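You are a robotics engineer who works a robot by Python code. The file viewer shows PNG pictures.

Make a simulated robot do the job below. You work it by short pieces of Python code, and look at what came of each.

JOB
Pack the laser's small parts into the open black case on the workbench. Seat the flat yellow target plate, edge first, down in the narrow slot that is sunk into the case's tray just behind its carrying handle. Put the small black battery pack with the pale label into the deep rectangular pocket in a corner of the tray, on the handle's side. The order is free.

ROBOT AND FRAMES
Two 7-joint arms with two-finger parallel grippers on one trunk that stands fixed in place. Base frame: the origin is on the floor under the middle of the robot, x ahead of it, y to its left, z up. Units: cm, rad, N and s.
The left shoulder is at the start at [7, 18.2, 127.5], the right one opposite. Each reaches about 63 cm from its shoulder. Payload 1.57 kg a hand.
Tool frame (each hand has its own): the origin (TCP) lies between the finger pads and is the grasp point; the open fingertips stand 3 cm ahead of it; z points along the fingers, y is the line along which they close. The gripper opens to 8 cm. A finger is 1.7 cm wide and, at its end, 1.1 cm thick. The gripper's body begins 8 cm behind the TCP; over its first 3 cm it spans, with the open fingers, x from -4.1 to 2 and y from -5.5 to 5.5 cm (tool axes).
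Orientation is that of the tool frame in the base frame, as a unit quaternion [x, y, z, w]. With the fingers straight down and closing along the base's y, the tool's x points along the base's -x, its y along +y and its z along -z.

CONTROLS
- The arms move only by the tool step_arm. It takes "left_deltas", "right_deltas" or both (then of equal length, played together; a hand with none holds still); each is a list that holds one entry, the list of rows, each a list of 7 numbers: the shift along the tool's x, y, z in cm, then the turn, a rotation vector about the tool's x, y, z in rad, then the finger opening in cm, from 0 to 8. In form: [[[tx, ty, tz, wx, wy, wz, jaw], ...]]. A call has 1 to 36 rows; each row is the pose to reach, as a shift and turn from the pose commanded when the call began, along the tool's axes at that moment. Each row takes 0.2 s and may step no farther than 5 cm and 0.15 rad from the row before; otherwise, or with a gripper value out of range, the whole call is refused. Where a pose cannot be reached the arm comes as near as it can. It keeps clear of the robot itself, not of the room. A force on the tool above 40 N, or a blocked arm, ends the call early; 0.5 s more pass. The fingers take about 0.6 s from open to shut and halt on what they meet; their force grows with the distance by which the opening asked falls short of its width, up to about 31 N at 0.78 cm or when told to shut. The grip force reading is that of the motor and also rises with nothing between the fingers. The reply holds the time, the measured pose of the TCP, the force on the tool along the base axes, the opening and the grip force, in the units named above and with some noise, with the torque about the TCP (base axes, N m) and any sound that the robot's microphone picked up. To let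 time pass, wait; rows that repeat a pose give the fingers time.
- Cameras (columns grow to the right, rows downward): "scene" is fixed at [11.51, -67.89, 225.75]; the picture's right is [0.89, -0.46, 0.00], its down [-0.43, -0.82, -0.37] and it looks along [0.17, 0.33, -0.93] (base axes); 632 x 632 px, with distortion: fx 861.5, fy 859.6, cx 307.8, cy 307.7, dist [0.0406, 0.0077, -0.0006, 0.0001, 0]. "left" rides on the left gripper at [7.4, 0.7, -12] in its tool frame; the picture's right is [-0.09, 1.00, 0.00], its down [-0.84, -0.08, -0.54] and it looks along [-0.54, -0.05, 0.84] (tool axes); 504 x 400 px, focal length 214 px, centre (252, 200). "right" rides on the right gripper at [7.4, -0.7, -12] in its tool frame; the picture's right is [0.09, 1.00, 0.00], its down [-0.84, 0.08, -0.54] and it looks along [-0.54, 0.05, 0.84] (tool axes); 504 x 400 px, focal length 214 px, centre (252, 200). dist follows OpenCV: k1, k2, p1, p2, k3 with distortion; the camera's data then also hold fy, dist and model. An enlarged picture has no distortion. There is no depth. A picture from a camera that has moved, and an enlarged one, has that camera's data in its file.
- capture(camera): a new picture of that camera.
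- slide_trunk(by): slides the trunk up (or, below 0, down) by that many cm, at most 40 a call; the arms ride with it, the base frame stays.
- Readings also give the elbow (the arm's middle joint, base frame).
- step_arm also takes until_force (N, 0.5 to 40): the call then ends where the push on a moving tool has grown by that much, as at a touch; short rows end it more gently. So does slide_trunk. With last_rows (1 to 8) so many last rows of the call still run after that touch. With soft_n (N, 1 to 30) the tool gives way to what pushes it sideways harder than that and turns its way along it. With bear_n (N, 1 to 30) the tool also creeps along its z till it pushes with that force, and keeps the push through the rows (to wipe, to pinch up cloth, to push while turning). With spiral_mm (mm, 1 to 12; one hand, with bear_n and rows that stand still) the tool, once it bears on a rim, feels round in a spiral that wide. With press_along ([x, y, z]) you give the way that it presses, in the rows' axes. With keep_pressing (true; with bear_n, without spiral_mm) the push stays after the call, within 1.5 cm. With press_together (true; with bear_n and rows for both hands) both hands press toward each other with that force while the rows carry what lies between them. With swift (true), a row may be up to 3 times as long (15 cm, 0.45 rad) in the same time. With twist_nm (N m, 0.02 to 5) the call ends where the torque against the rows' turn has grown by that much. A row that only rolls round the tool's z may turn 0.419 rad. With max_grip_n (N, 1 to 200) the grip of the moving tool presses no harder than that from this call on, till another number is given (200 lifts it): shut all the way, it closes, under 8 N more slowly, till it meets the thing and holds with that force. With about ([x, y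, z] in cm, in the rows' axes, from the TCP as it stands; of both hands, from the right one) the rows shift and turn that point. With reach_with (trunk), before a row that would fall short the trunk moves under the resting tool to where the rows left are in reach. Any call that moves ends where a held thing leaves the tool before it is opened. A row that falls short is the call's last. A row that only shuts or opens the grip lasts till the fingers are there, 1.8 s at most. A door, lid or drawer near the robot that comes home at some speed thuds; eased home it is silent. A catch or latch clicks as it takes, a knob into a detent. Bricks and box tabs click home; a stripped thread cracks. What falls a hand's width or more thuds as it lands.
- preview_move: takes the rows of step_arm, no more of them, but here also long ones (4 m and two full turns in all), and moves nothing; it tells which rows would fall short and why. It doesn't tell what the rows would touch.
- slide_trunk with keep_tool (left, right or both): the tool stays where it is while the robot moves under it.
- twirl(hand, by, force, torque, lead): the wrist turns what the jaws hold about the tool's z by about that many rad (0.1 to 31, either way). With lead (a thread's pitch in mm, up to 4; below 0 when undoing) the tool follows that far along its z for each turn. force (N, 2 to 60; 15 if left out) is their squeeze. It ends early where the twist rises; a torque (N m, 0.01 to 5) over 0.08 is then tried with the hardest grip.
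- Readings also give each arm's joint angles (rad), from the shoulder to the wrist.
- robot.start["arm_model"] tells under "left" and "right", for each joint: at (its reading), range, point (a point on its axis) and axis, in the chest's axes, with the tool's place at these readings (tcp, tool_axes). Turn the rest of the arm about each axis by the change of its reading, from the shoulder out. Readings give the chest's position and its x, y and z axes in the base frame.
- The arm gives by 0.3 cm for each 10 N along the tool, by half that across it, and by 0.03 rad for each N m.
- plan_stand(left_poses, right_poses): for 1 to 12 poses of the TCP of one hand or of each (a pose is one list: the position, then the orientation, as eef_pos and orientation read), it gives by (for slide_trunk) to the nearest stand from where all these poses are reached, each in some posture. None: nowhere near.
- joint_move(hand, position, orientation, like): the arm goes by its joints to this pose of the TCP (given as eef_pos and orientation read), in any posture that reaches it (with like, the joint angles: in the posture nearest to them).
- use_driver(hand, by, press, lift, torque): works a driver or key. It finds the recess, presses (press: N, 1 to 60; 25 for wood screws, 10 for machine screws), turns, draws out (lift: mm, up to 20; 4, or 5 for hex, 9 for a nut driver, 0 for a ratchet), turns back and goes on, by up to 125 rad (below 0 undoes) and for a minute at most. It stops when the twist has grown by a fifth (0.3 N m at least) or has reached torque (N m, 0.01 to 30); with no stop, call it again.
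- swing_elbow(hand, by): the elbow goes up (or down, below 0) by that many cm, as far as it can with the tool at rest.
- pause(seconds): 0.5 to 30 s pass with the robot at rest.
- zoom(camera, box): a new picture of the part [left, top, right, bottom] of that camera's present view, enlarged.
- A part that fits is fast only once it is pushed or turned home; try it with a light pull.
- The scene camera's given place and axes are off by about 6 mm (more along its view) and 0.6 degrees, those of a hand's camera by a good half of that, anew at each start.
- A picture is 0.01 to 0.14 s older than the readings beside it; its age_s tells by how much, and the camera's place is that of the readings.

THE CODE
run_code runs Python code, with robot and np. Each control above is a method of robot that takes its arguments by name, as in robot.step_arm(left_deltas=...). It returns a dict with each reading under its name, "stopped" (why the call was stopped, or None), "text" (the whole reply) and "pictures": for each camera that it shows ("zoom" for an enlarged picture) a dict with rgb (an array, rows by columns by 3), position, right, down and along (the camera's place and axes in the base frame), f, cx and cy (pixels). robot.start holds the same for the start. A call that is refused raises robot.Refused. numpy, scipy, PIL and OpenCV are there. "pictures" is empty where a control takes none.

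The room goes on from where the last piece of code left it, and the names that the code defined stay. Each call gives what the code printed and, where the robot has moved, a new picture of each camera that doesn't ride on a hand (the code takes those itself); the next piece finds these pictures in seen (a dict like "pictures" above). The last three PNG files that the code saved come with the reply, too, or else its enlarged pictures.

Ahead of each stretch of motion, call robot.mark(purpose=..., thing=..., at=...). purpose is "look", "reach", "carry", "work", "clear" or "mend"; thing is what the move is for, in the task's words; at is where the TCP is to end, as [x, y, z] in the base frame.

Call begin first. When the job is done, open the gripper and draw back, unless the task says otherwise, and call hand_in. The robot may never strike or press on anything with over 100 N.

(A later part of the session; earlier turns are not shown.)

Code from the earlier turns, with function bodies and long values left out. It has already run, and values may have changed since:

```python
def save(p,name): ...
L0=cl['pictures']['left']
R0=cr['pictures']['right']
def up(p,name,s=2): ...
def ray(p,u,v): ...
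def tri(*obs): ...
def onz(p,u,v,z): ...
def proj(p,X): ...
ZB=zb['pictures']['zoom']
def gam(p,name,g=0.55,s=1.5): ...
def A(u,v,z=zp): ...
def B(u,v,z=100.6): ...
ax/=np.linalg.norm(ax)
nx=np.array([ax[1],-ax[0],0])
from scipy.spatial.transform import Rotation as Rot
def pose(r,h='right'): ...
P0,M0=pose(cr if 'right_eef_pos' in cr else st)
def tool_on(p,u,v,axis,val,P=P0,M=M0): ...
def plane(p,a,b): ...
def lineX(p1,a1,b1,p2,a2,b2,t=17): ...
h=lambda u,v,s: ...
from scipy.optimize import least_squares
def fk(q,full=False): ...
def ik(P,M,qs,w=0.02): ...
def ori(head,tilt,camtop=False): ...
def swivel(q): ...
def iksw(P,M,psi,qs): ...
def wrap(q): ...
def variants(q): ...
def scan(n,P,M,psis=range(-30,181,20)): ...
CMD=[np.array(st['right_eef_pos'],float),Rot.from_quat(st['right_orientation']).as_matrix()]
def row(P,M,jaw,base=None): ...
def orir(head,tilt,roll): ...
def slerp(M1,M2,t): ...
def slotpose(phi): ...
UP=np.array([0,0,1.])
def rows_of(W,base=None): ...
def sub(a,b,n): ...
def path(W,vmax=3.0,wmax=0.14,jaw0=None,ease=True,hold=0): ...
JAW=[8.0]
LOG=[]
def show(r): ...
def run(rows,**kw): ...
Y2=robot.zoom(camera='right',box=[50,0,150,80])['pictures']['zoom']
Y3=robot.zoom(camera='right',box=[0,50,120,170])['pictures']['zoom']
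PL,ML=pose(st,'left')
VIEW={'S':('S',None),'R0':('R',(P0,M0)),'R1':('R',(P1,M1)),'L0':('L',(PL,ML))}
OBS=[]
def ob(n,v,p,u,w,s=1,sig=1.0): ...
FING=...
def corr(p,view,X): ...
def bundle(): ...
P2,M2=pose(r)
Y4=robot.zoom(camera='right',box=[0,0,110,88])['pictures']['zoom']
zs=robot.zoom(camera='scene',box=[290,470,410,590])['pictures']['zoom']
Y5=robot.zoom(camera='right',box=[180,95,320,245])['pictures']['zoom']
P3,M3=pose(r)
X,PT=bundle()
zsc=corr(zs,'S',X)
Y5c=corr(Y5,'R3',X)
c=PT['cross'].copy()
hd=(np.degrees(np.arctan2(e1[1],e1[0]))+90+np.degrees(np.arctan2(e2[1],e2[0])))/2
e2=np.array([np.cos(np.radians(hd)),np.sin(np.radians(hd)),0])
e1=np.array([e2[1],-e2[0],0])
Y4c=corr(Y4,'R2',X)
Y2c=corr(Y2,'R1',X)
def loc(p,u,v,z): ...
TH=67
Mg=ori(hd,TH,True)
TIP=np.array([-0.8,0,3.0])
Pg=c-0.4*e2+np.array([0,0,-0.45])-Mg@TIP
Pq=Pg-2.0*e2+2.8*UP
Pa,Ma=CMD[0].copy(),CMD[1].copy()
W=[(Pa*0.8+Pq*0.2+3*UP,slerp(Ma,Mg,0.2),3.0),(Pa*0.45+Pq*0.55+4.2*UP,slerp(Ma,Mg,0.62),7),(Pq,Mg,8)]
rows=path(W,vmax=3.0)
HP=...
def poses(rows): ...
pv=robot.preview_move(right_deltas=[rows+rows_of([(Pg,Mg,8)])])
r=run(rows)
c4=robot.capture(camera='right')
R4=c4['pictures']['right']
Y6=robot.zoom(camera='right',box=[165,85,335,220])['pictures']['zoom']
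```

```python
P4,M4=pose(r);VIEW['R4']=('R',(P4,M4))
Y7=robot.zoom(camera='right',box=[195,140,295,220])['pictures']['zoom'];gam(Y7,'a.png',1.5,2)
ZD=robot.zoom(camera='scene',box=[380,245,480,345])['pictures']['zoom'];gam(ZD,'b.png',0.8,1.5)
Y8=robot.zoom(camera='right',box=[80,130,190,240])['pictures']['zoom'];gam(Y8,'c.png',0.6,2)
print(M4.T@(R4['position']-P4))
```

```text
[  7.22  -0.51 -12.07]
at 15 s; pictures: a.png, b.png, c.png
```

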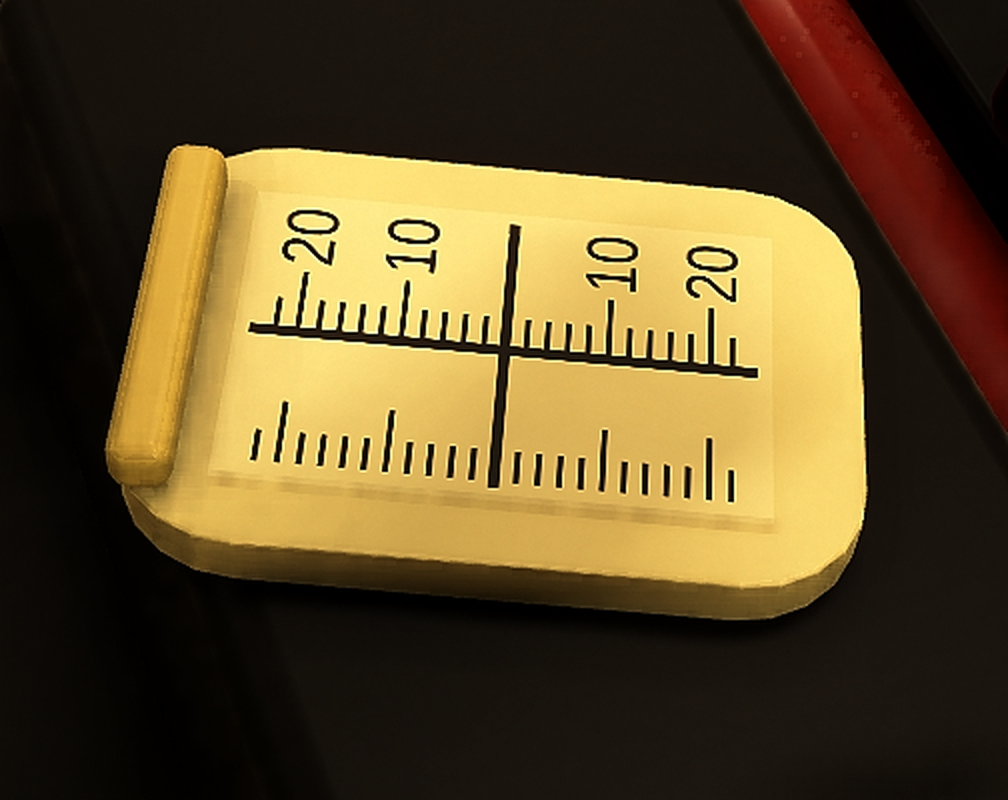

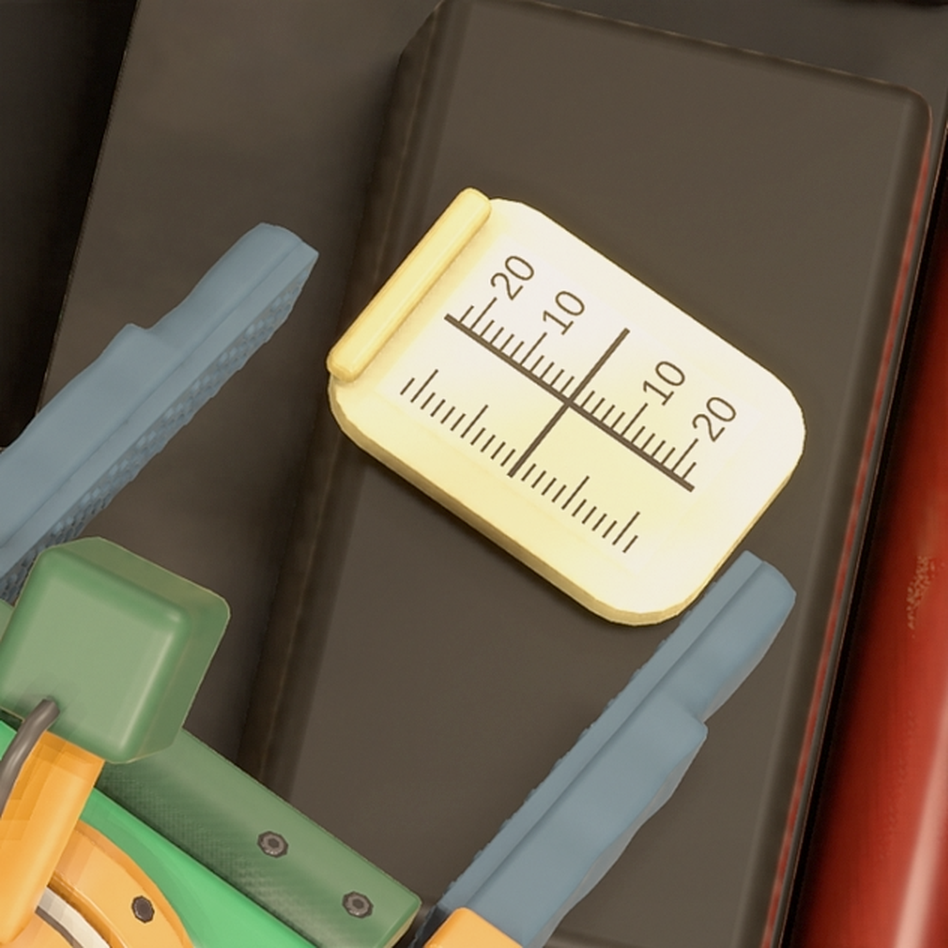

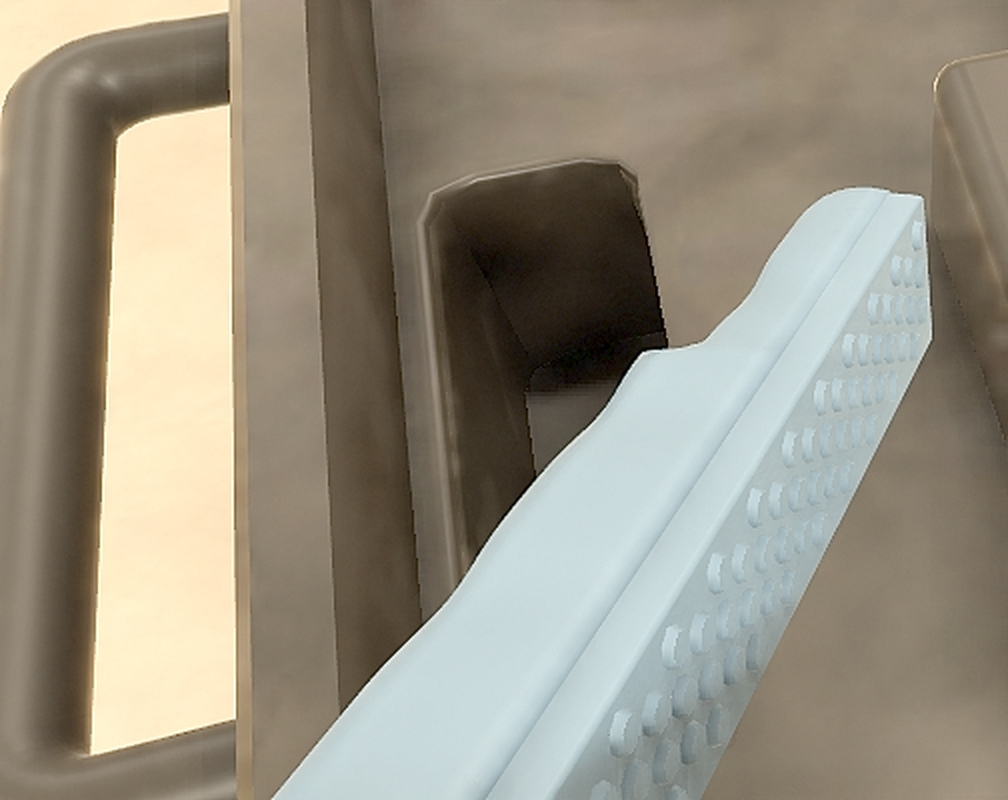

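```python
for n,d in [('cross',(505,349)),('lA',(249,328)),('lB',(758,373)),('sA',(515.5,225)),('sB',(493.5,488))]: ob(n,'R4',Y7,*d,2,1.0)
for n,d in [('b',(419,221)),('g2',(431,192)),('g',(478,173)),('h',(585,157)),('c2',(622,161))]: ob(n,'R4',Y8,*d,2,2.5)
FING+=[('R4',Y6,163/2,426/2,1,-4),('R4',Y6,171/2,541/2,-1,-4),('R4',Y6,800/2,483/2,1,4),('R4',Y6,774/2,594/2,-1,4),('R4',Y8,923/2,196/2,1,-4),('R4',Y8,932/2,338/2,-1,-4)]
SF=[('R4',ZD,319/1.5,253/1.5,[0.8,-4,3]),('R4',ZD,745/1.5,550/1.5,[0.8,4,3])]
OBS[:]=[o for o in OBS if o[0]!='pk1']
def mount(side):
    s_=1 if side=='R' else -1
    p=R0 if side=='R' else L0;M=M0 if side=='R' else ML
    return np.array([7.4,-0.7*s_,-12]),M.T@np.column_stack([p['right'],p['down'],p['along']])
MNT={k:mount(k) for k in 'RL'}
def tp(view,X):
    P,M=VIEW[view][1];n=X.get('n'+view,np.zeros(6));return P+n[:3],Rot.from_rotvec(n[3:]).as_matrix()@M
def corr(p,view,X):
    cid=VIEW[view][0];x=X[cid];q=dict(p)
    if cid=='S':
        Rr=Rot.from_rotvec(x[3:]).as_matrix();q['position']=np.array(p['position'])+x[:3]
        for k in('right','down','along'):q[k]=Rr@np.array(p[k])
        return q
    P,M=tp(view,X);t,A_=MNT[cid];A_=M@Rot.from_rotvec(x[3:]).as_matrix()@A_
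    q['position']=P+M@(t+x[:3]);q['right'],q['down'],q['along']=A_.T
    return q
def bundle():
    names=sorted({o[0] for o in OBS});vs=[v for v in VIEW if v!='S']
    X0=np.array([tri(*[(o[2],o[3],o[4]) for o in OBS if o[0]==n])[0] for n in names])
    def unpack(x):
        X={'S':x[:6],'R':x[6:12],'L':x[12:18]}
        for i,v in enumerate(vs):X['n'+v]=x[19+6*i:25+6*i]
        return X,x[18],x[19+6*len(vs):].reshape(-1,3)
    def f(x):
        X,w,Pt=unpack(x);res=[];cache={}
        def C(p,v):
            k=(id(p),v)
            if k not in cache: cache[k]=corr(p,v,X)
            return cache[k]
        for n,v,p,u,vv,sig in OBS: res+=list((proj(C(p,v),Pt[names.index(n)])-[u,vv])/sig)
        for v,p,u,vv,sx,y in FING:
            P,M=tp(v,X);res+=list((proj(C(p,v),P+M@[sx*w,y,3])-[u,vv])/2.0)
        for v,p,u,vv,T in SF:
            P,M=tp(v,X);res+=list((proj(C(p,'S'),P+M@T)-[u,vv])/2.0)
        res+=list(X['S']/np.r_[[.5]*3,[.007]*3])+list(X['R']/np.r_[[.25]*3,[.005]*3])+list(X['L']/np.r_[[.25]*3,[.005]*3])
        for v in vs:res+=list(X['n'+v]/np.r_[[.15]*3,[.003]*3])
        zs_=[Pt[names.index(n)][2] for n in('cross','lA','lB','sA','sB')];res+=list((np.array(zs_)-np.mean(zs_))/0.02)
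        zs_=[Pt[names.index(n)][2] for n in('a','a2','b','c2','d','e','f','f2','g','g2','h')];res+=list((np.array(zs_)-np.mean(zs_))/0.08)
        return np.array(res)
    s_=least_squares(f,np.r_[np.zeros(18),0.8,np.zeros(6*len(vs)),X0.ravel()],x_scale='jac')
    X,w,Pt=unpack(s_.x);print('rms',np.sqrt(np.mean(s_.fun**2)),'max',np.abs(s_.fun).max(),'w',w)
    for k in X:print(k,X[k][:3],np.degrees(X[k][3:]))
    return X,dict(zip(names,Pt))
X,PT=bundle()
for n in PT:print(n,PT[n],round(PT[n]@ax,2),round(PT[n]@nx,2))
c=PT['cross'].copy();a_=PT['lB']-PT['lA'];b_=PT['sA']-PT['sB']
hd=(2*(np.degrees(np.arctan2(a_[1],a_[0]))+90)+np.degrees(np.arctan2(b_[1],b_[0])))/3;print('heading',hd)
e2=np.array([np.cos(np.radians(hd)),np.sin(np.radians(hd)),0]);e1=np.array([e2[1],-e2[0],0])
Pt4,Mt4=tp('R4',X)
for y in(-4,4):
    T=Pt4+Mt4@[-0.8,y,3]-c;print('tip',round(T@e1,2),round(T@e2,2),round(T[2],2))
Y7c=corr(Y7,'R4',X)
print('ends',loc(Y7c,*h(864,400,2),c[2]),loc(Y7c,*h(123,492,2),c[2]),'lip',[loc(Y7c,*h(135,305,2),c[2]+d) for d in(0.3,0.45,0.6)])
print('edges',loc(Y7c,*h(500,166,2),c[2]),loc(Y7c,*h(500,562,2),c[2]),[loc(Y7c,*h(500,599,2),c[2]-d) for d in(0.45,0.5,0.55,0.6)])
Y8c=corr(Y8,'R4',X);Y3c=corr(Y3,'R1',X);ZBc=corr(ZB,'S',X)
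print('rim inner top',lineX(Y8c,h(303,0,2),h(340,700,2),Y3c,h(0,283,2),h(760,798,2)))
print('rim foot',lineX(Y8c,h(372,0,2),h(423,620,2),Y3c,h(0,212,2),h(855,798,2)))
print('floor near edge',lineX(Y8c,h(527,392,2),h(536,475,2),Y3c,h(290,295,2),h(622,530,2)))
for z in(96.6,96.3,96):print(z,onz(Y8c,*h(531,430,2),z)@nx,onz(Y3c,*h(450,408,2),z)@nx,onz(Y3c,*h(268,215,2),z)@ax,onz(ZBc,*h(520,255,1.5),z)@ax)
```

```text
rms 0.4667502571716508 max 2.020382222686818 w 0.7978367963838701
S [ 0.09  0.15 -0.08] [-0.11 -0.22  0.27]
R [-0.29  0.51  0.15] [ 0.32 -0.31 -0.03]
L [-0.1   0.06  0.09] [-0.07 -0.08 -0.04]
nR0 [-0.   -0.01  0.03] [ 0.   -0.03  0.04]
nR1 [ 0.11  0.05 -0.02] [ 0.04 -0.05 -0.18]
nL0 [ 0.04  0.   -0.01] [ 0.01 -0.03  0.01]
nR2 [0.12 0.02 0.1 ] [ 0.02 -0.04  0.02]
nR3 [-0.01  0.08  0.01] [ 0.02  0.   -0.01]
nR4 [-0.27 -0.16 -0.11] [-0.02  0.13  0.12]
a [ 44.5  -24.01 100.86] 11.88 49.14
a2 [ 44.18 -24.91 100.84] 10.99 49.51
b [ 51.23 -16.47 100.88] 21.99 49.12
c2 [ 54.09 -18.16 100.83] 22.64 52.37
cross [ 53.43 -31.56 105.24] 12.23 60.84
d [ 46.91 -26.47 100.87] 11.66 52.58
e [ 44.48 -25.43 100.84] 10.8 50.08
f [ 45.79 -26.56 100.84] 10.84 51.82
f2 [ 46.38 -26.76 100.86] 11.09 52.39
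g [ 52.54 -16.4  100.88] 22.92 50.04
g2 [ 51.87 -16.13 100.88] 22.67 49.37
h [ 53.84 -17.56 100.84] 22.91 51.79
lA [ 52.43 -29.36 105.24] 13.2 58.62
lB [ 54.42 -33.78 105.24] 11.24 63.06
pk2 [ 25.15 -63.39 101.13] -30.35 61.08
pk3 [ 16.59 -55.97 101.35] -30.55 49.74
sA [ 54.91 -30.9  105.25] 13.71 61.5
sB [ 51.94 -32.23 105.24] 10.74 60.18
heading 24.239258948206484
tip -3.95 -2.76 2.51
tip 4.05 -2.7 2.5
ends [ 3.44 -0.21] [-3.27 -2.05] lip [array([-3.45, -0.12]), array([-3.42, -0.25]), array([-3.38, -0.38])]
edges [-0.21  2.42] [ 0.12 -2.45] [array([ 0.15, -2.54]), array([ 0.15, -2.51]), array([ 0.15, -2.47]), array([ 0.15, -2.44])]
rim inner top (array([ 48.13, -20.39, 105.54]), np.float64(49.43363825807685), array([ 0.62,  0.78, -0.14]))
rim foot (array([ 47.75, -20.05, 101.43]), np.float64(48.9216601323071), array([0.67, 0.74, 0.02]))
floor near edge (array([ 48.05, -20.31,  96.65]), np.float64(49.31497034821138), array([0.7 , 0.67, 0.22]))
96.6 49.35222697502836 49.30611078365948 22.58815074661075 22.716465040720934
96.3 49.27720392994282 49.21553171285899 22.8476176796691 22.86836820631295
96 49.20218088485729 49.124952642058496 23.107084612727448 23.020271371904993
at 15 s; pictures: none, as the robot has not moved
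```

```python
CMD[0],CMD[1]=pose(r);Mg=CMD[1].copy()
Pg=CMD[0]-0.05*e1+2.38*e2-3.05*UP
rows=path([(CMD[0]+1.7*e2-0.03*e1-1.2*UP,Mg,8),(Pg+0.5*UP,Mg,8)],vmax=0.6,ease=False)
rows+=[row(Pg+d*UP,Mg,8) for d in (0.3,0.2,0.1,0.02,-0.06,-0.14,-0.22,-0.3,-0.38)]
pv=robot.preview_move(right_deltas=[rows]);print(len(rows),pv['text'],Pg)
r=run(rows,until_force=2.0)
Y9=robot.zoom(camera='right',box=[170,115,320,235])['pictures']['zoom'];gam(Y9,'a.png',1.0,2)
ZE=robot.zoom(camera='scene',box=[390,245,480,335])['pictures']['zoom'];gam(ZE,'b.png',0.9,1.5)
```

```text
16 every row is in reach [ 51.15 -32.57 106.71]
err [-0.13  0.17  0.31] [ 0.12  0.03 -0.19]
{'stopped': "stopped in row 12 (right hand): the force on the tool changed by as much as was asked; the commanded pose now lies on the row's line, as far along as the tool got", 'time_s': 18.5, 'right_eef_pos': [51.02, -32.4, 106.64], 'right_force': [0.5, -0.2, 0.4], 'right_torque': [0.0, -0.04, 0.01], 'right_opening': 8.0, 'right_grasp_force': 0.1, 'right_joint angles': [1.686, 0.283, 2.386, 1.288, 2.274, 1.44, -2.337], 'right_elbow': [27.41, -25.76, 128.25]}
at 19 s; pictures: scene, a.png, b.png
```

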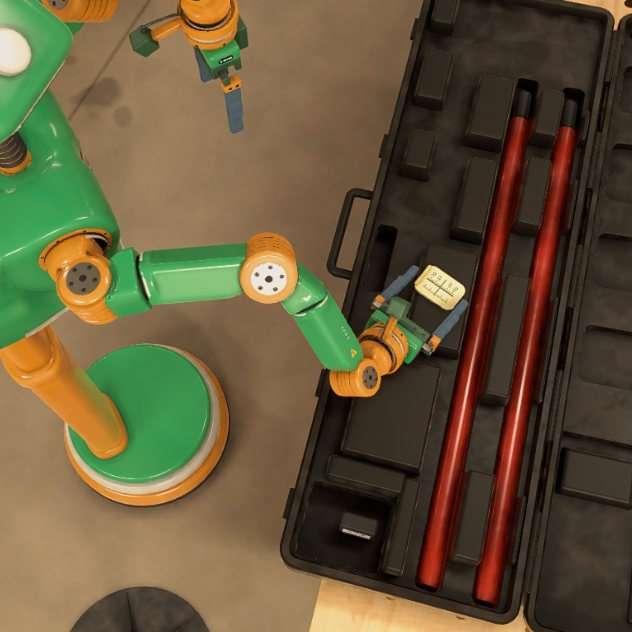

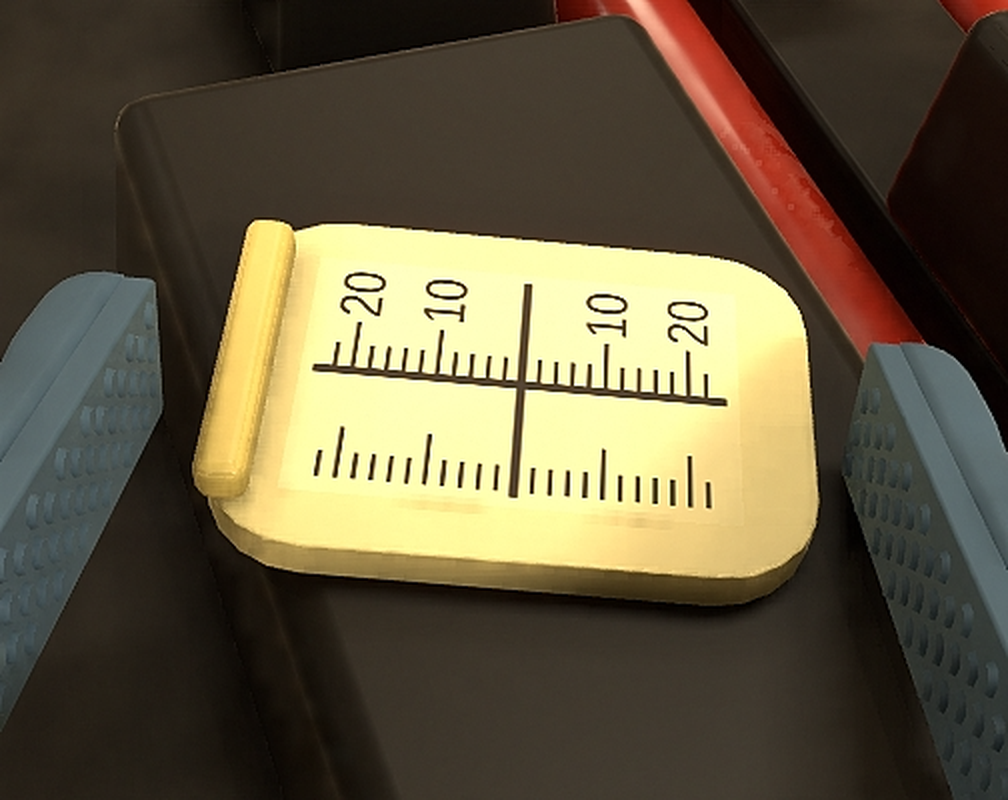

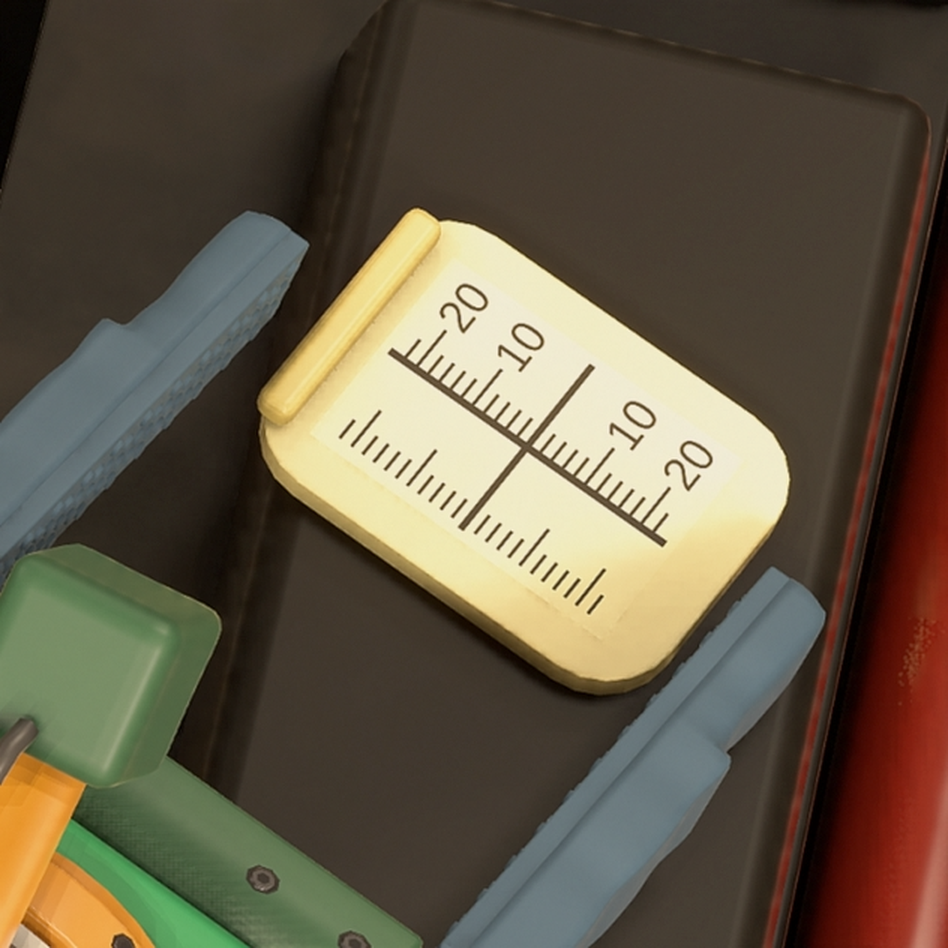

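```python
P5,M5=pose(r);VIEW['R5']=('R',(P5,M5))
for n,d in [('cross',(520.5,384.5)),('lA',(313,367.5)),('lB',(727,402.5)),('sA',(528,284)),('sB',(513,497))]: ob(n,'R5',Y9,*d,2,1.0)
FING+=[('R5',Y9,154/2,280/2,1,-4),('R5',Y9,163/2,409/2,-1,-4),('R5',Y9,871/2,345/2,1,4),('R5',Y9,842/2,469/2,-1,4)]
SF+=[('R5',ZE,309/1.5,243/1.5,[0.8,-4,3]),('R5',ZE,772/1.5,566/1.5,[0.8,4,3])]
X,PT=bundle();c=PT['cross'].copy()
Pt5,Mt5=tp('R5',X)
for y in(-4,4):
    T=Pt5+Mt5@[-0.8,y,3]-c;print('tip',round(T@e1,2),round(T@e2,2),round(T[2],2))
print(Mt5.T@(c-Pt5),Mt5.T@e1,Mt5.T@e2,c)
```

```text
rms 0.4782854253991331 max 1.995726254655578 w 0.79803835166227
S [ 0.18  0.23 -0.26] [-0.11 -0.23  0.29]
R [-0.29  0.5   0.14] [ 0.31 -0.31 -0.05]
L [-0.09  0.06  0.09] [-0.08 -0.1  -0.07]
nR0 [0.03 0.02 0.04] [ 0.01 -0.06  0.05]
nR1 [ 0.15  0.1  -0.03] [ 0.04 -0.07 -0.18]
nL0 [ 0.05  0.01 -0.01] [ 0.02 -0.04  0.02]
nR2 [0.16 0.06 0.12] [ 0.02 -0.05  0.02]
nR3 [-0.    0.09  0.01] [ 0.02  0.   -0.02]
nR4 [-0.22 -0.11 -0.11] [-0.02  0.11  0.12]
nR5 [-0.19 -0.19 -0.  ] [ 0.01  0.02 -0.  ]
tip -4.12 -0.4 -0.51
tip 3.88 -0.38 -0.53
[-0.17  0.12  3.16] [ 0.  1. -0.] [0.39 0.   0.92] [ 53.47 -31.52 105.26]
at 19 s; pictures: none, as the robot has not moved
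```

```python
CMD[0],CMD[1]=pose(r)
r=run([[0,0.1,0,0,0,0,7.5],[0,0.1,0,0,0,0,0.0],[0,0.1,0,0,0,0,0.0]],max_grip_n=20)
print(r['text'])
Y10=robot.zoom(camera='right',box=[170,115,320,235])['pictures']['zoom'];gam(Y10,'a.png',1.0,2)
```

```text
err [ 0.04 -0.05  0.06] [ 0.11 -0.07  0.05]
{'stopped': None, 'time_s': 20.1, 'right_eef_pos': [51.1, -32.54, 106.7], 'right_force': [0.6, -0.1, 1.9], 'right_torque': [-0.03, -0.02, 0.0], 'right_opening': 6.94, 'right_grasp_force': 17.4, 'right_joint angles': [1.681, 0.29, 2.386, 1.272, 2.274, 1.438, -2.33], 'right_elbow': [27.34, -26.18, 127.88]}
time_s: 20.1
left_eef_pos: [32.82, -1.8, 131.91]
left_orientation: [-0.001, 1.0, 0.0, 0.0]
left_force: [0.0, 0.4, -0.1]
left_mean force: [0.49, -0.07, 0.36]
left_torque: [0.0, -0.01, -0.01]
left_opening: 8.0
left_grasp_force: 0.0
left_joint angles: [2.423, -0.204, -1.759, 0.627, -0.759, 2.021, -2.199]
left_elbow: [21.15, 11.8, 142.69]
right_eef_pos: [51.1, -32.54, 106.7]
right_orientation: [0.814, 0.175, 0.542, -0.119]
right_force: [0.6, -0.1, 1.9]
right_mean force: [0.59, -0.11, 1.28]
right_torque: [-0.03, -0.02, 0.0]
right_opening: 6.94
right_grasp_force: 17.4
right_joint angles: [1.681, 0.29, 2.386, 1.272, 2.274, 1.438, -2.33]
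right_elbow: [27.34, -26.18, 127.88]
right joints allow a turn about the tool's z of: [5.411, -1.047]
trunk travel left (down, up): [-91.1, 2.9]
chest position: [0.41, -0.24, 127.37]
chest axes: [[1.0, 0.0, -0.0026], [0.0, 1.0, 0.0017], [0.0026, -0.0017, 1.0]]
at 20 s; pictures: scene, a.png
```

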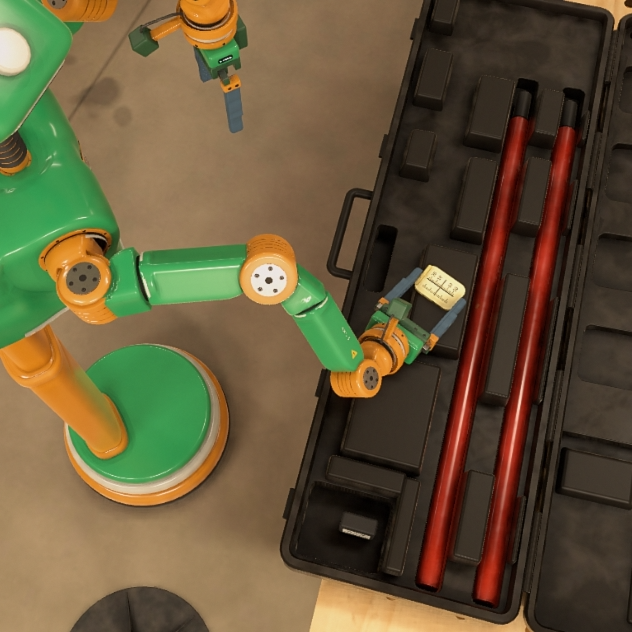

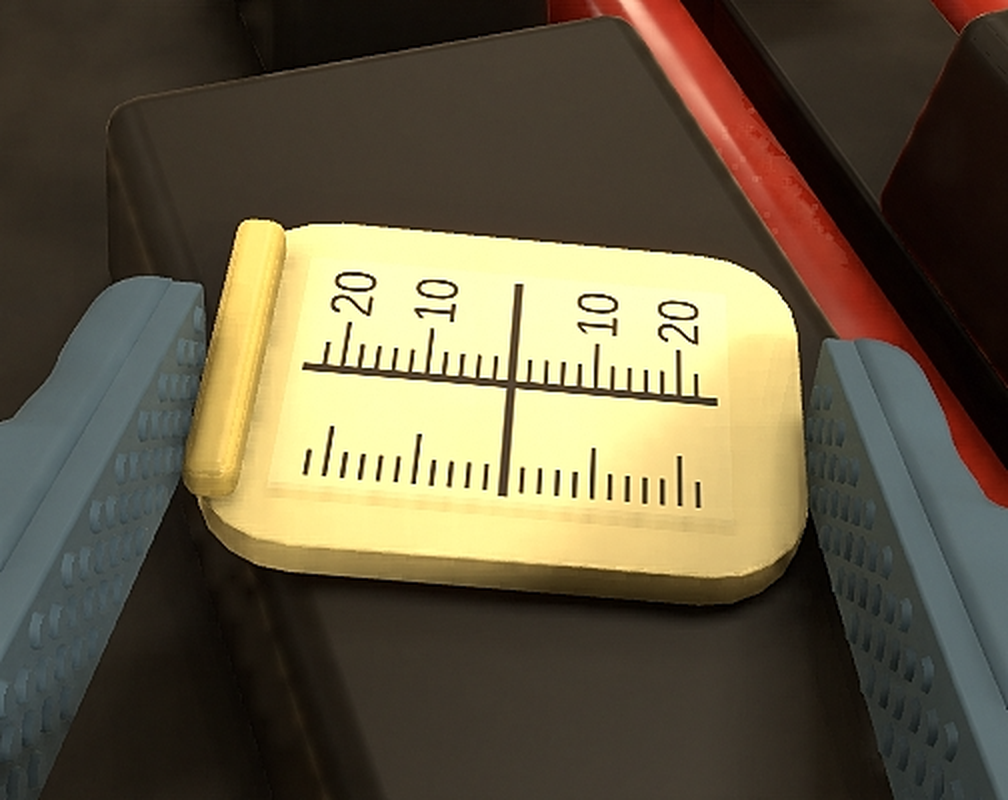

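```python
P6,M6=pose(r)
CT=Mt5.T@(c-Pt5)+[0,-0.1,0];E1=Mt5.T@e1;E2=Mt5.T@e2;NN=np.cross(E1,E2);print(CT,E1,E2,NN)
d=PT['b']-PT['a']+PT['c2']-PT['f2']+PT['h']-PT['f']+PT['g']-PT['e'];sh=np.degrees(np.arctan2(d[1],d[0]));print('slot heading',sh)
ax=np.array([np.cos(np.radians(sh)),np.sin(np.radians(sh)),0]);nx=np.array([ax[1],-ax[0],0])
for n in('a','b','d','c2','f2','e','f','g','h'):print(n,round(PT[n]@ax,2),round(PT[n]@nx,2),round(PT[n][2],2))
AXC=np.mean([PT[n]@ax for n in 'efgh']);NXC=np.mean([PT[n]@nx for n in 'efgh']);ZT=np.mean([PT[n][2] for n in 'efghabd']);print(AXC,NXC,ZT)
PLP=np.array([CT+a*3.45*E1+b*2.45*E2-k*0.55*NN for a in(-1,1) for b in(-1,1) for k in(0,1)])
BOT=CT+2.45*E2-0.55*NN
def slot_pose(phi,hb,gap=0.2):
    M=ori(sh-90,phi);lean=np.arcsin(-(M@E2)@nx)
    Bp=AXC*ax+(NXC+1.58-gap-4.56*np.tan(lean))*nx+(ZT-4.56+hb)*UP
    return Bp-M@BOT,M,np.degrees(lean)
CMD[0],CMD[1]=P6.copy(),M6.copy();JAW[0]=0.0
def carry_rows(phi):
    Ph,Mh,lean=slot_pose(phi,6.0)
    c0=P6+M6@CT;c1_=Ph+Mh@CT
    W=[(P6+1.5*UP,M6,0)]
    for t,s_,z in [(0.12,0.06,108.8),(0.45,0.42,110.3),(0.8,0.85,109.3),(0.98,1.0,107.0)]:
        M=slerp(M6,Mh,t);cc=c0+(c1_-c0)*s_;cc[2]=z;W.append((cc-M@CT,M,0))
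    W.append((Ph,Mh,0))
    return path(W,vmax=1.4,wmax=0.115),lean
for phi in (13,14,15,16):
    rows,lean=carry_rows(phi)
    ex=rows_of([slot_pose(phi,hb)[:2]+(0,) for hb in(3,0,7)])
    print(phi,round(lean,1),len(rows),robot.preview_move(right_deltas=[rows+ex])['text'])
rows,lean=carry_rows(14)
for P,M in poses(rows):
    A_=P+HP@M.T;B_=P+PLP@M.T;i=A_[:,2].argmin();j=B_[:,2].argmin()
    print('hand',round(A_[i]@ax,1),round(A_[i]@nx,1),round(A_[i,2],1),' plate',round(B_[j]@ax,1),round(B_[j]@nx,1),round(B_[j,2],1))
```

```text
[-0.17  0.02  3.16] [ 0.  1. -0.] [0.39 0.   0.92] [ 0.92 -0.   -0.39]
slot heading 48.216824468852856
a 11.8 49.19 100.89
b 21.89 49.19 100.91
d 11.57 52.63 100.91
c2 22.54 52.44 100.87
f2 11.0 52.42 100.89
e 10.72 50.13 100.88
f 10.76 51.86 100.88
g 22.82 50.11 100.91
h 22.81 51.86 100.87
16.777899127573058 50.98848060134821 100.89219372034862
13 9.8 25 every row is in reach
14 8.8 25 every row is in reach
15 7.8 25 right hand would fall short: row 24 (row 24: the arm would meet the robot's body; short by 0.7 cm and 0.017 rad; another posture of the arm reaches the last pose; with reach_with the robot looks for a place from which the rows are in reach)
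16 6.8 25 right hand would fall short: row 24 (row 24: the arm would meet the robot's body; short by 0.8 cm and 0.017 rad; another posture of the arm reaches the last pose; with reach_with the robot looks for a place from which the rows are in reach)
hand 9.9 65.5 105.2  plate 8.7 63.1 105.2
hand 9.9 65.5 106.2  plate 8.7 63.1 106.2
hand 13.9 55.8 107.1  plate 15.9 58.4 107.1
hand 13.5 55.5 107.4  plate 15.8 58.0 107.4
hand 13.2 55.2 107.6  plate 15.6 57.6 107.5
hand 13.0 55.0 107.7  plate 15.6 57.1 107.5
hand 12.7 54.6 107.8  plate 15.5 56.5 107.6
hand 12.5 54.3 108.0  plate 15.4 56.0 107.6
hand 12.3 53.9 108.1  plate 15.2 55.4 107.6
hand 12.0 53.5 108.2  plate 15.0 54.8 107.5
hand 11.7 53.2 108.1  plate 14.8 54.3 107.4
hand 11.3 52.9 108.1  plate 14.5 53.8 107.1
hand 11.1 52.6 108.0  plate 14.2 53.3 106.9
hand 10.9 52.4 107.9  plate 14.0 52.9 106.6
hand 10.9 52.1 107.9  plate 13.9 52.5 106.4
hand 10.9 52.0 108.0  plate 13.8 52.1 106.3
hand 10.9 51.9 108.0  plate 13.7 51.9 106.2
hand 11.0 51.8 108.1  plate 13.7 51.7 106.1
hand 11.7 50.2 108.2  plate 13.6 51.6 106.0
hand 11.6 50.2 108.1  plate 13.5 51.5 105.8
hand 11.6 50.2 107.8  plate 13.5 51.4 105.5
hand 11.6 50.2 107.2  plate 13.4 51.5 104.8
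hand 11.6 50.4 106.0  plate 13.4 51.6 103.6
hand 11.6 50.5 105.1  plate 13.3 51.7 102.7
hand 11.6 50.5 104.7  plate 13.3 51.7 102.3
at 20 s; pictures: scene
```

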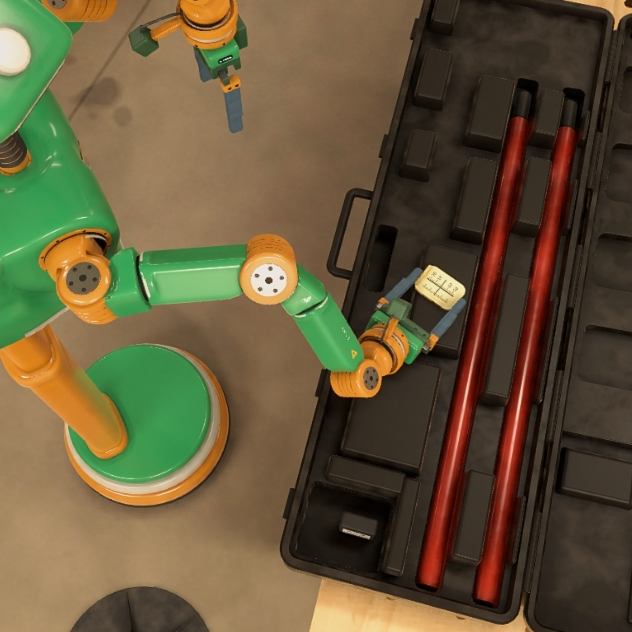

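```python
PHI=13
rows,lean=carry_rows(PHI)
robot.mark(purpose='carry',thing='target plate',at=[float(x) for x in slot_pose(PHI,0)[0]])
r=run(rows);print(r['text'][-400:])
c7=robot.capture(camera='right');R7=c7['pictures']['right'];gam(R7,'R7.png',0.7,2)
Y11=robot.zoom(camera='right',box=[150,110,340,260])['pictures']['zoom'];gam(Y11,'a.png',0.7,2)
ZK=robot.zoom(camera='scene',box=[330,205,440,315])['pictures']['zoom'];gam(ZK,'b.png',0.7,1.5)
```

```text
err [-0.15  0.   -0.01] [0.07 0.06 0.02]
{'stopped': None, 'time_s': 25.4, 'right_eef_pos': [48.73, -21.21, 107.87], 'right_force': [-0.6, 0.5, -0.1], 'right_torque': [-0.04, 0.02, -0.01], 'right_opening': 6.94, 'right_grasp_force': 17.7, 'right_joint angles': [1.232, -0.412, 0.796, 1.133, 2.108, 1.74, -2.902], 'right_elbow': [26.83, -10.98, 121.74]}
que: [-0.04, 0.02, -0.01]
right_opening: 6.94
right_grasp_force: 17.7
right_joint angles: [1.232, -0.412, 0.796, 1.133, 2.108, 1.74, -2.902]
right_elbow: [26.83, -10.98, 121.74]
right joints allow a turn about the tool's z of: [5.76, -0.175]
trunk travel left (down, up): [-91.1, 2.9]
chest position: [0.47, -0.06, 127.25]
chest axes: [[1.0, 0.0, -0.0032], [0.0, 1.0, 0.0009], [0.0032, -0.0009, 1.0]]
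at 25 s; pictures: scene, R7.png, a.png, b.png
```

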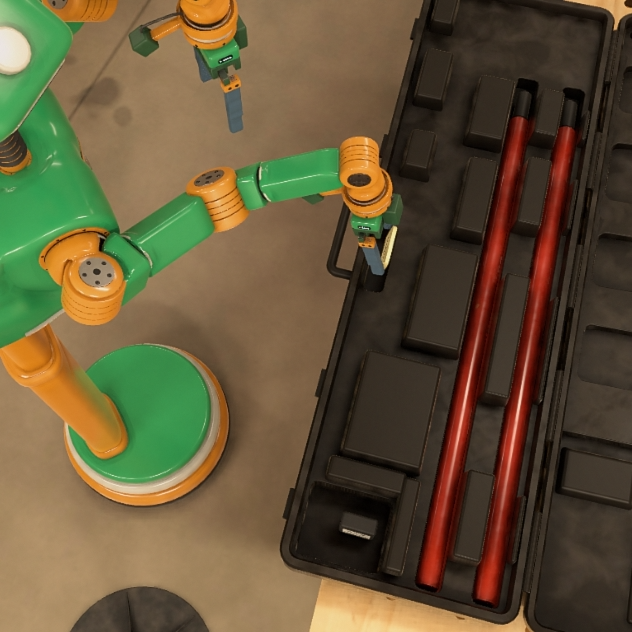

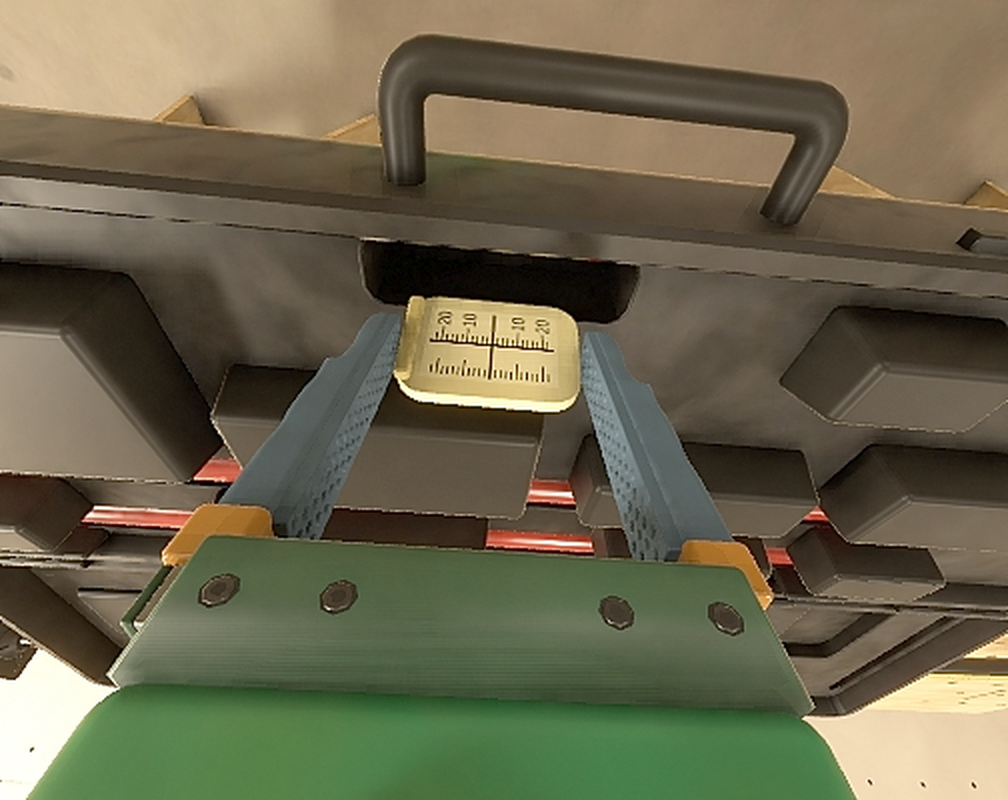

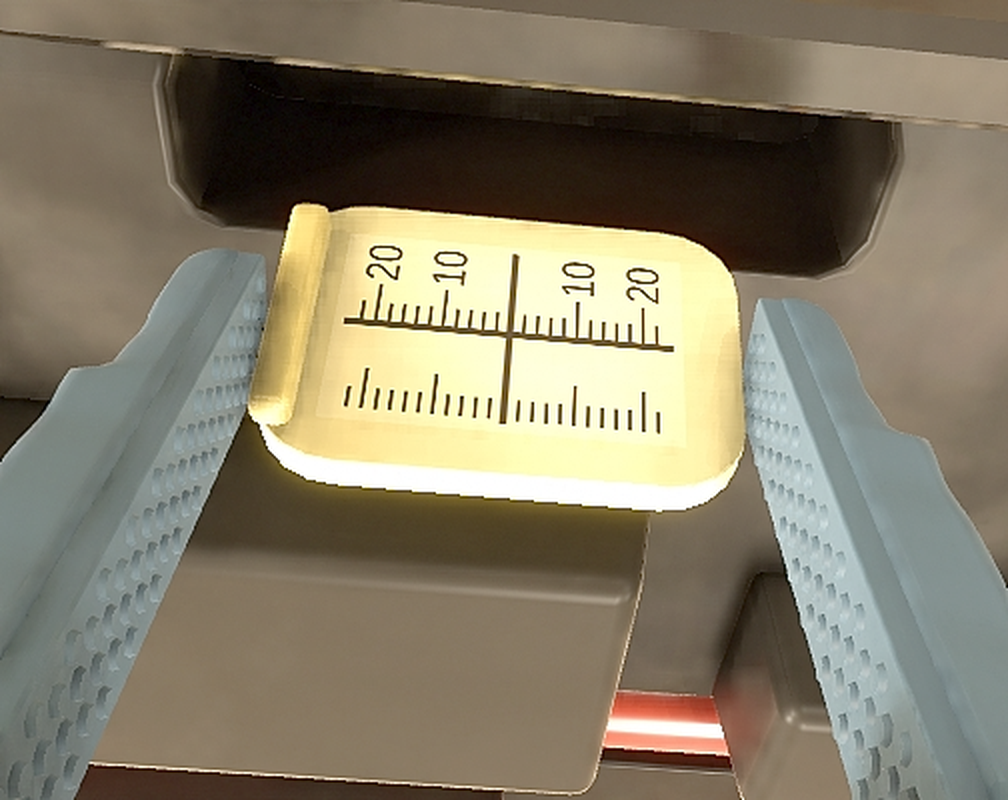

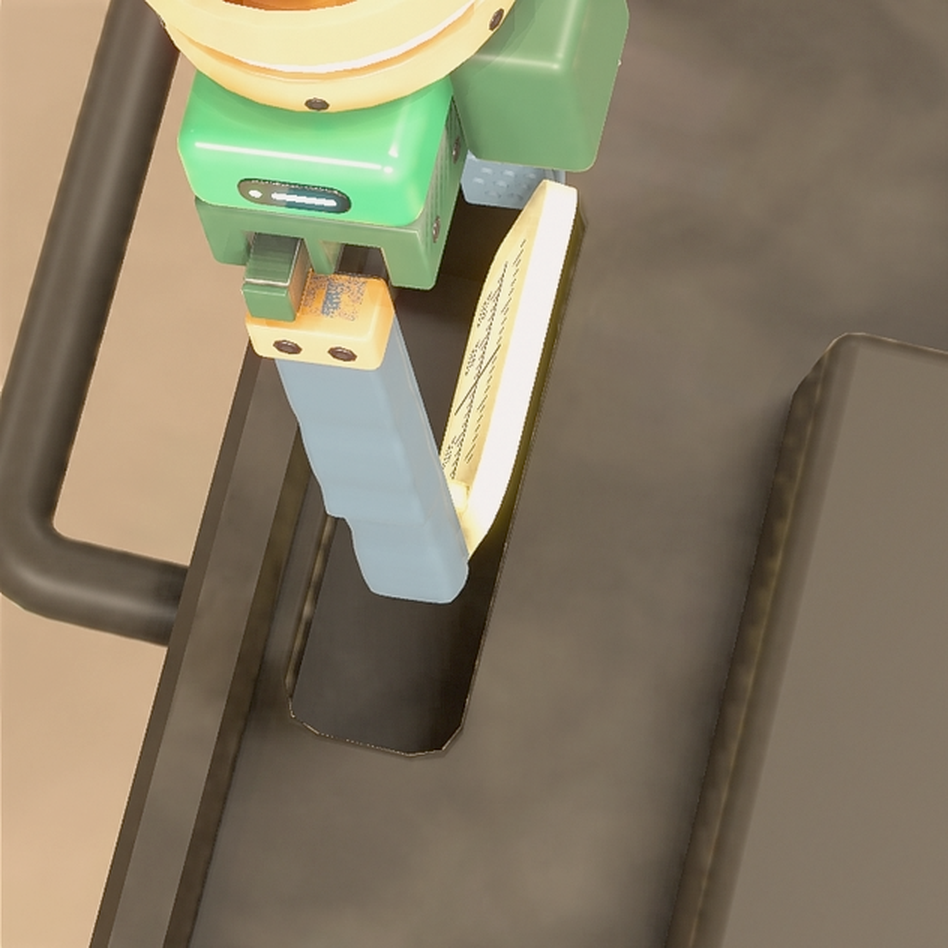

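```python
P7,M7=pose(r);VIEW['R7']=('R',(P7,M7))
for n,d in [('f',(166,181)),('f2',(188,214)),('h',(875,238)),('c2',(850,270))]: ob(n,'R7',Y11,*d,2,2.0)
FING+=[('R7',Y11,263/2,256/2,1,-3.5),('R7',Y11,760/2,298/2,1,3.5)]
SF+=[('R7',ZK,478/1.5,380/1.5,CT)]
X,PT=bundle()
Pt7,Mt7=tp('R7',X);Y11c=corr(Y11,'R7',X);ZKc=corr(ZK,'S',X)
print('cross pred',proj(Y11c,Pt7+Mt7@CT)*2,'seen 510,335;  sA',proj(Y11c,Pt7+Mt7@(CT+1.62*E2))*2,'seen 516,255; sB',proj(Y11c,Pt7+Mt7@(CT-1.63*E2))*2,'seen 503,424')
for n in('a','b','d','c2','f2','e','f','g','h'):print(n,round(PT[n]@ax,2),round(PT[n]@nx,2),round(PT[n][2],2))
def an(P):return np.array([P@ax,P@nx,P[2]])
for p in PLP: print(an(Pt7+Mt7@p),proj(ZKc,Pt7+Mt7@p)*1.5)
print('rim inner top',lineX(corr(ZB,'S',X),h(386,0,1.5),h(147,948,1.5),Y11c,h(0,33,2),h(1008,128,2)))
print('back top edge at z 107.15',[an(onz(ZKc,*h(*p,1.5),107.15)) for p in[(570,245),(510,465)]],'slot far edge',[an(onz(ZKc,*h(*p,1.5),100.9)) for p in[(580,250),(470,700)]])
print('lean',np.degrees(np.arcsin(-(Mt7@E2)@nx)),'e1',an(Mt7@E1))
```

```text
rms 0.48049519300382953 max 2.027081617586267 w 0.797576860643051
S [ 0.16  0.15 -0.19] [-0.07 -0.23  0.3 ]
R [-0.28  0.51  0.14] [ 0.32 -0.32 -0.02]
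L [-0.09  0.05  0.1 ] [-0.08 -0.09 -0.09]
nR0 [0.03 0.04 0.04] [ 0.03 -0.06  0.07]
nR1 [0.13 0.11 0.  ] [ 0.06 -0.07 -0.15]
nL0 [ 0.06  0.01 -0.01] [ 0.02 -0.03  0.03]
nR2 [0.15 0.09 0.13] [ 0.02 -0.06  0.03]
nR3 [-0.    0.09  0.01] [ 0.02  0.   -0.02]
nR4 [-0.23 -0.09 -0.08] [0.   0.11 0.13]
nR5 [-0.2  -0.16  0.02] [0.01 0.02 0.  ]
nR7 [ 0.05 -0.09 -0.1 ] [ 0.02 -0.05 -0.04]
cross pred [510.61 334.39] seen 510,335;  sA [516.49 254.8 ] seen 516,255; sB [504.   423.82] seen 503,424
a 11.8 49.16 100.93
b 21.9 49.16 100.95
d 11.58 52.6 100.94
c2 22.57 52.41 100.89
f2 10.99 52.41 100.96
e 10.73 50.1 100.92
f 10.72 51.83 100.95
g 22.83 50.08 100.95
h 22.86 51.8 100.87
[ 13.18  51.86 107.13] [471.75 496.85]
[ 13.18  52.41 107.04] [501.38 506.09]
[ 13.19  51.03 102.3 ] [403.94 596.75]
[ 13.19  51.57 102.21] [432.59 605.66]
[ 20.08  51.85 107.16] [555.35 157.07]
[ 20.08  52.39 107.06] [584.41 166.25]
[ 20.09  51.01 102.33] [485.98 266.48]
[ 20.09  51.55 102.23] [514.1  275.32]
rim inner top (array([ 47.44, -19.59, 103.  ]), np.float64(48.42446730954016), array([0.66, 0.75, 0.01]))
back top edge at z 107.15 [array([ 18.43,  52.48, 107.15]), array([ 13.94,  52.38, 107.15])] slot far edge [array([ 21.6 ,  52.61, 100.9 ]), array([ 12.12,  52.62, 100.9 ])]
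lean 9.8335224599896 e1 [ 1. -0.  0.]
at 25 s; pictures: none, as the robot has not moved
```

```python
CMD[0],CMD[1]=pose(r);Ms=CMD[1].copy()
Ps=CMD[0]+0.12*ax-0.1*nx-5.87*UP
Pm_=CMD[0]+0.12*ax-0.1*nx
rows=[row(CMD[0]*0.5+Pm_*0.5-0.35*UP,Ms,0)]+[row(Pm_-d*UP,Ms,0) for d in np.arange(0.85,5.4,0.5)]
rows+=[row(Ps+d*UP,Ms,0) for d in (0.3,0.17,0.05,-0.07,-0.19,-0.31,-0.43,-0.55,-0.67)]
pv=robot.preview_move(right_deltas=[rows]);print(len(rows),pv['text'],Ps)
assert 'every row' in pv['text']
r=run(rows,until_force=2.5)
c8=robot.capture(camera='right');R8=c8['pictures']['right']
Y12=robot.zoom(camera='right',box=[150,110,340,260])['pictures']['zoom'];gam(Y12,'a.png',0.7,2)
ZL=robot.zoom(camera='scene',box=[330,205,440,315])['pictures']['zoom'];gam(ZL,'b.png',0.7,1.5)
```

```text
20 every row is in reach [ 48.74 -21.05 102.  ]
err [0.1  0.02 0.46] [-0.27  0.22 -0.15]
{'stopped': "stopped in row 18 (right hand): the force on the tool changed by as much as was asked; the commanded pose now lies on the row's line, as far along as the tool got", 'time_s': 29.6, 'right_eef_pos': [48.84, -21.03, 101.79], 'right_force': [0.4, 0.2, 2.0], 'right_torque': [-0.03, 0.0, 0.0], 'right_opening': 6.94, 'right_grasp_force': 18.2, 'right_joint angles': [1.012, -0.312, 0.574, 1.073, 2.368, 1.676, -2.759], 'right_elbow': [25.95, -12.5, 118.09]}
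at 30 s; pictures: scene, a.png, b.png
```

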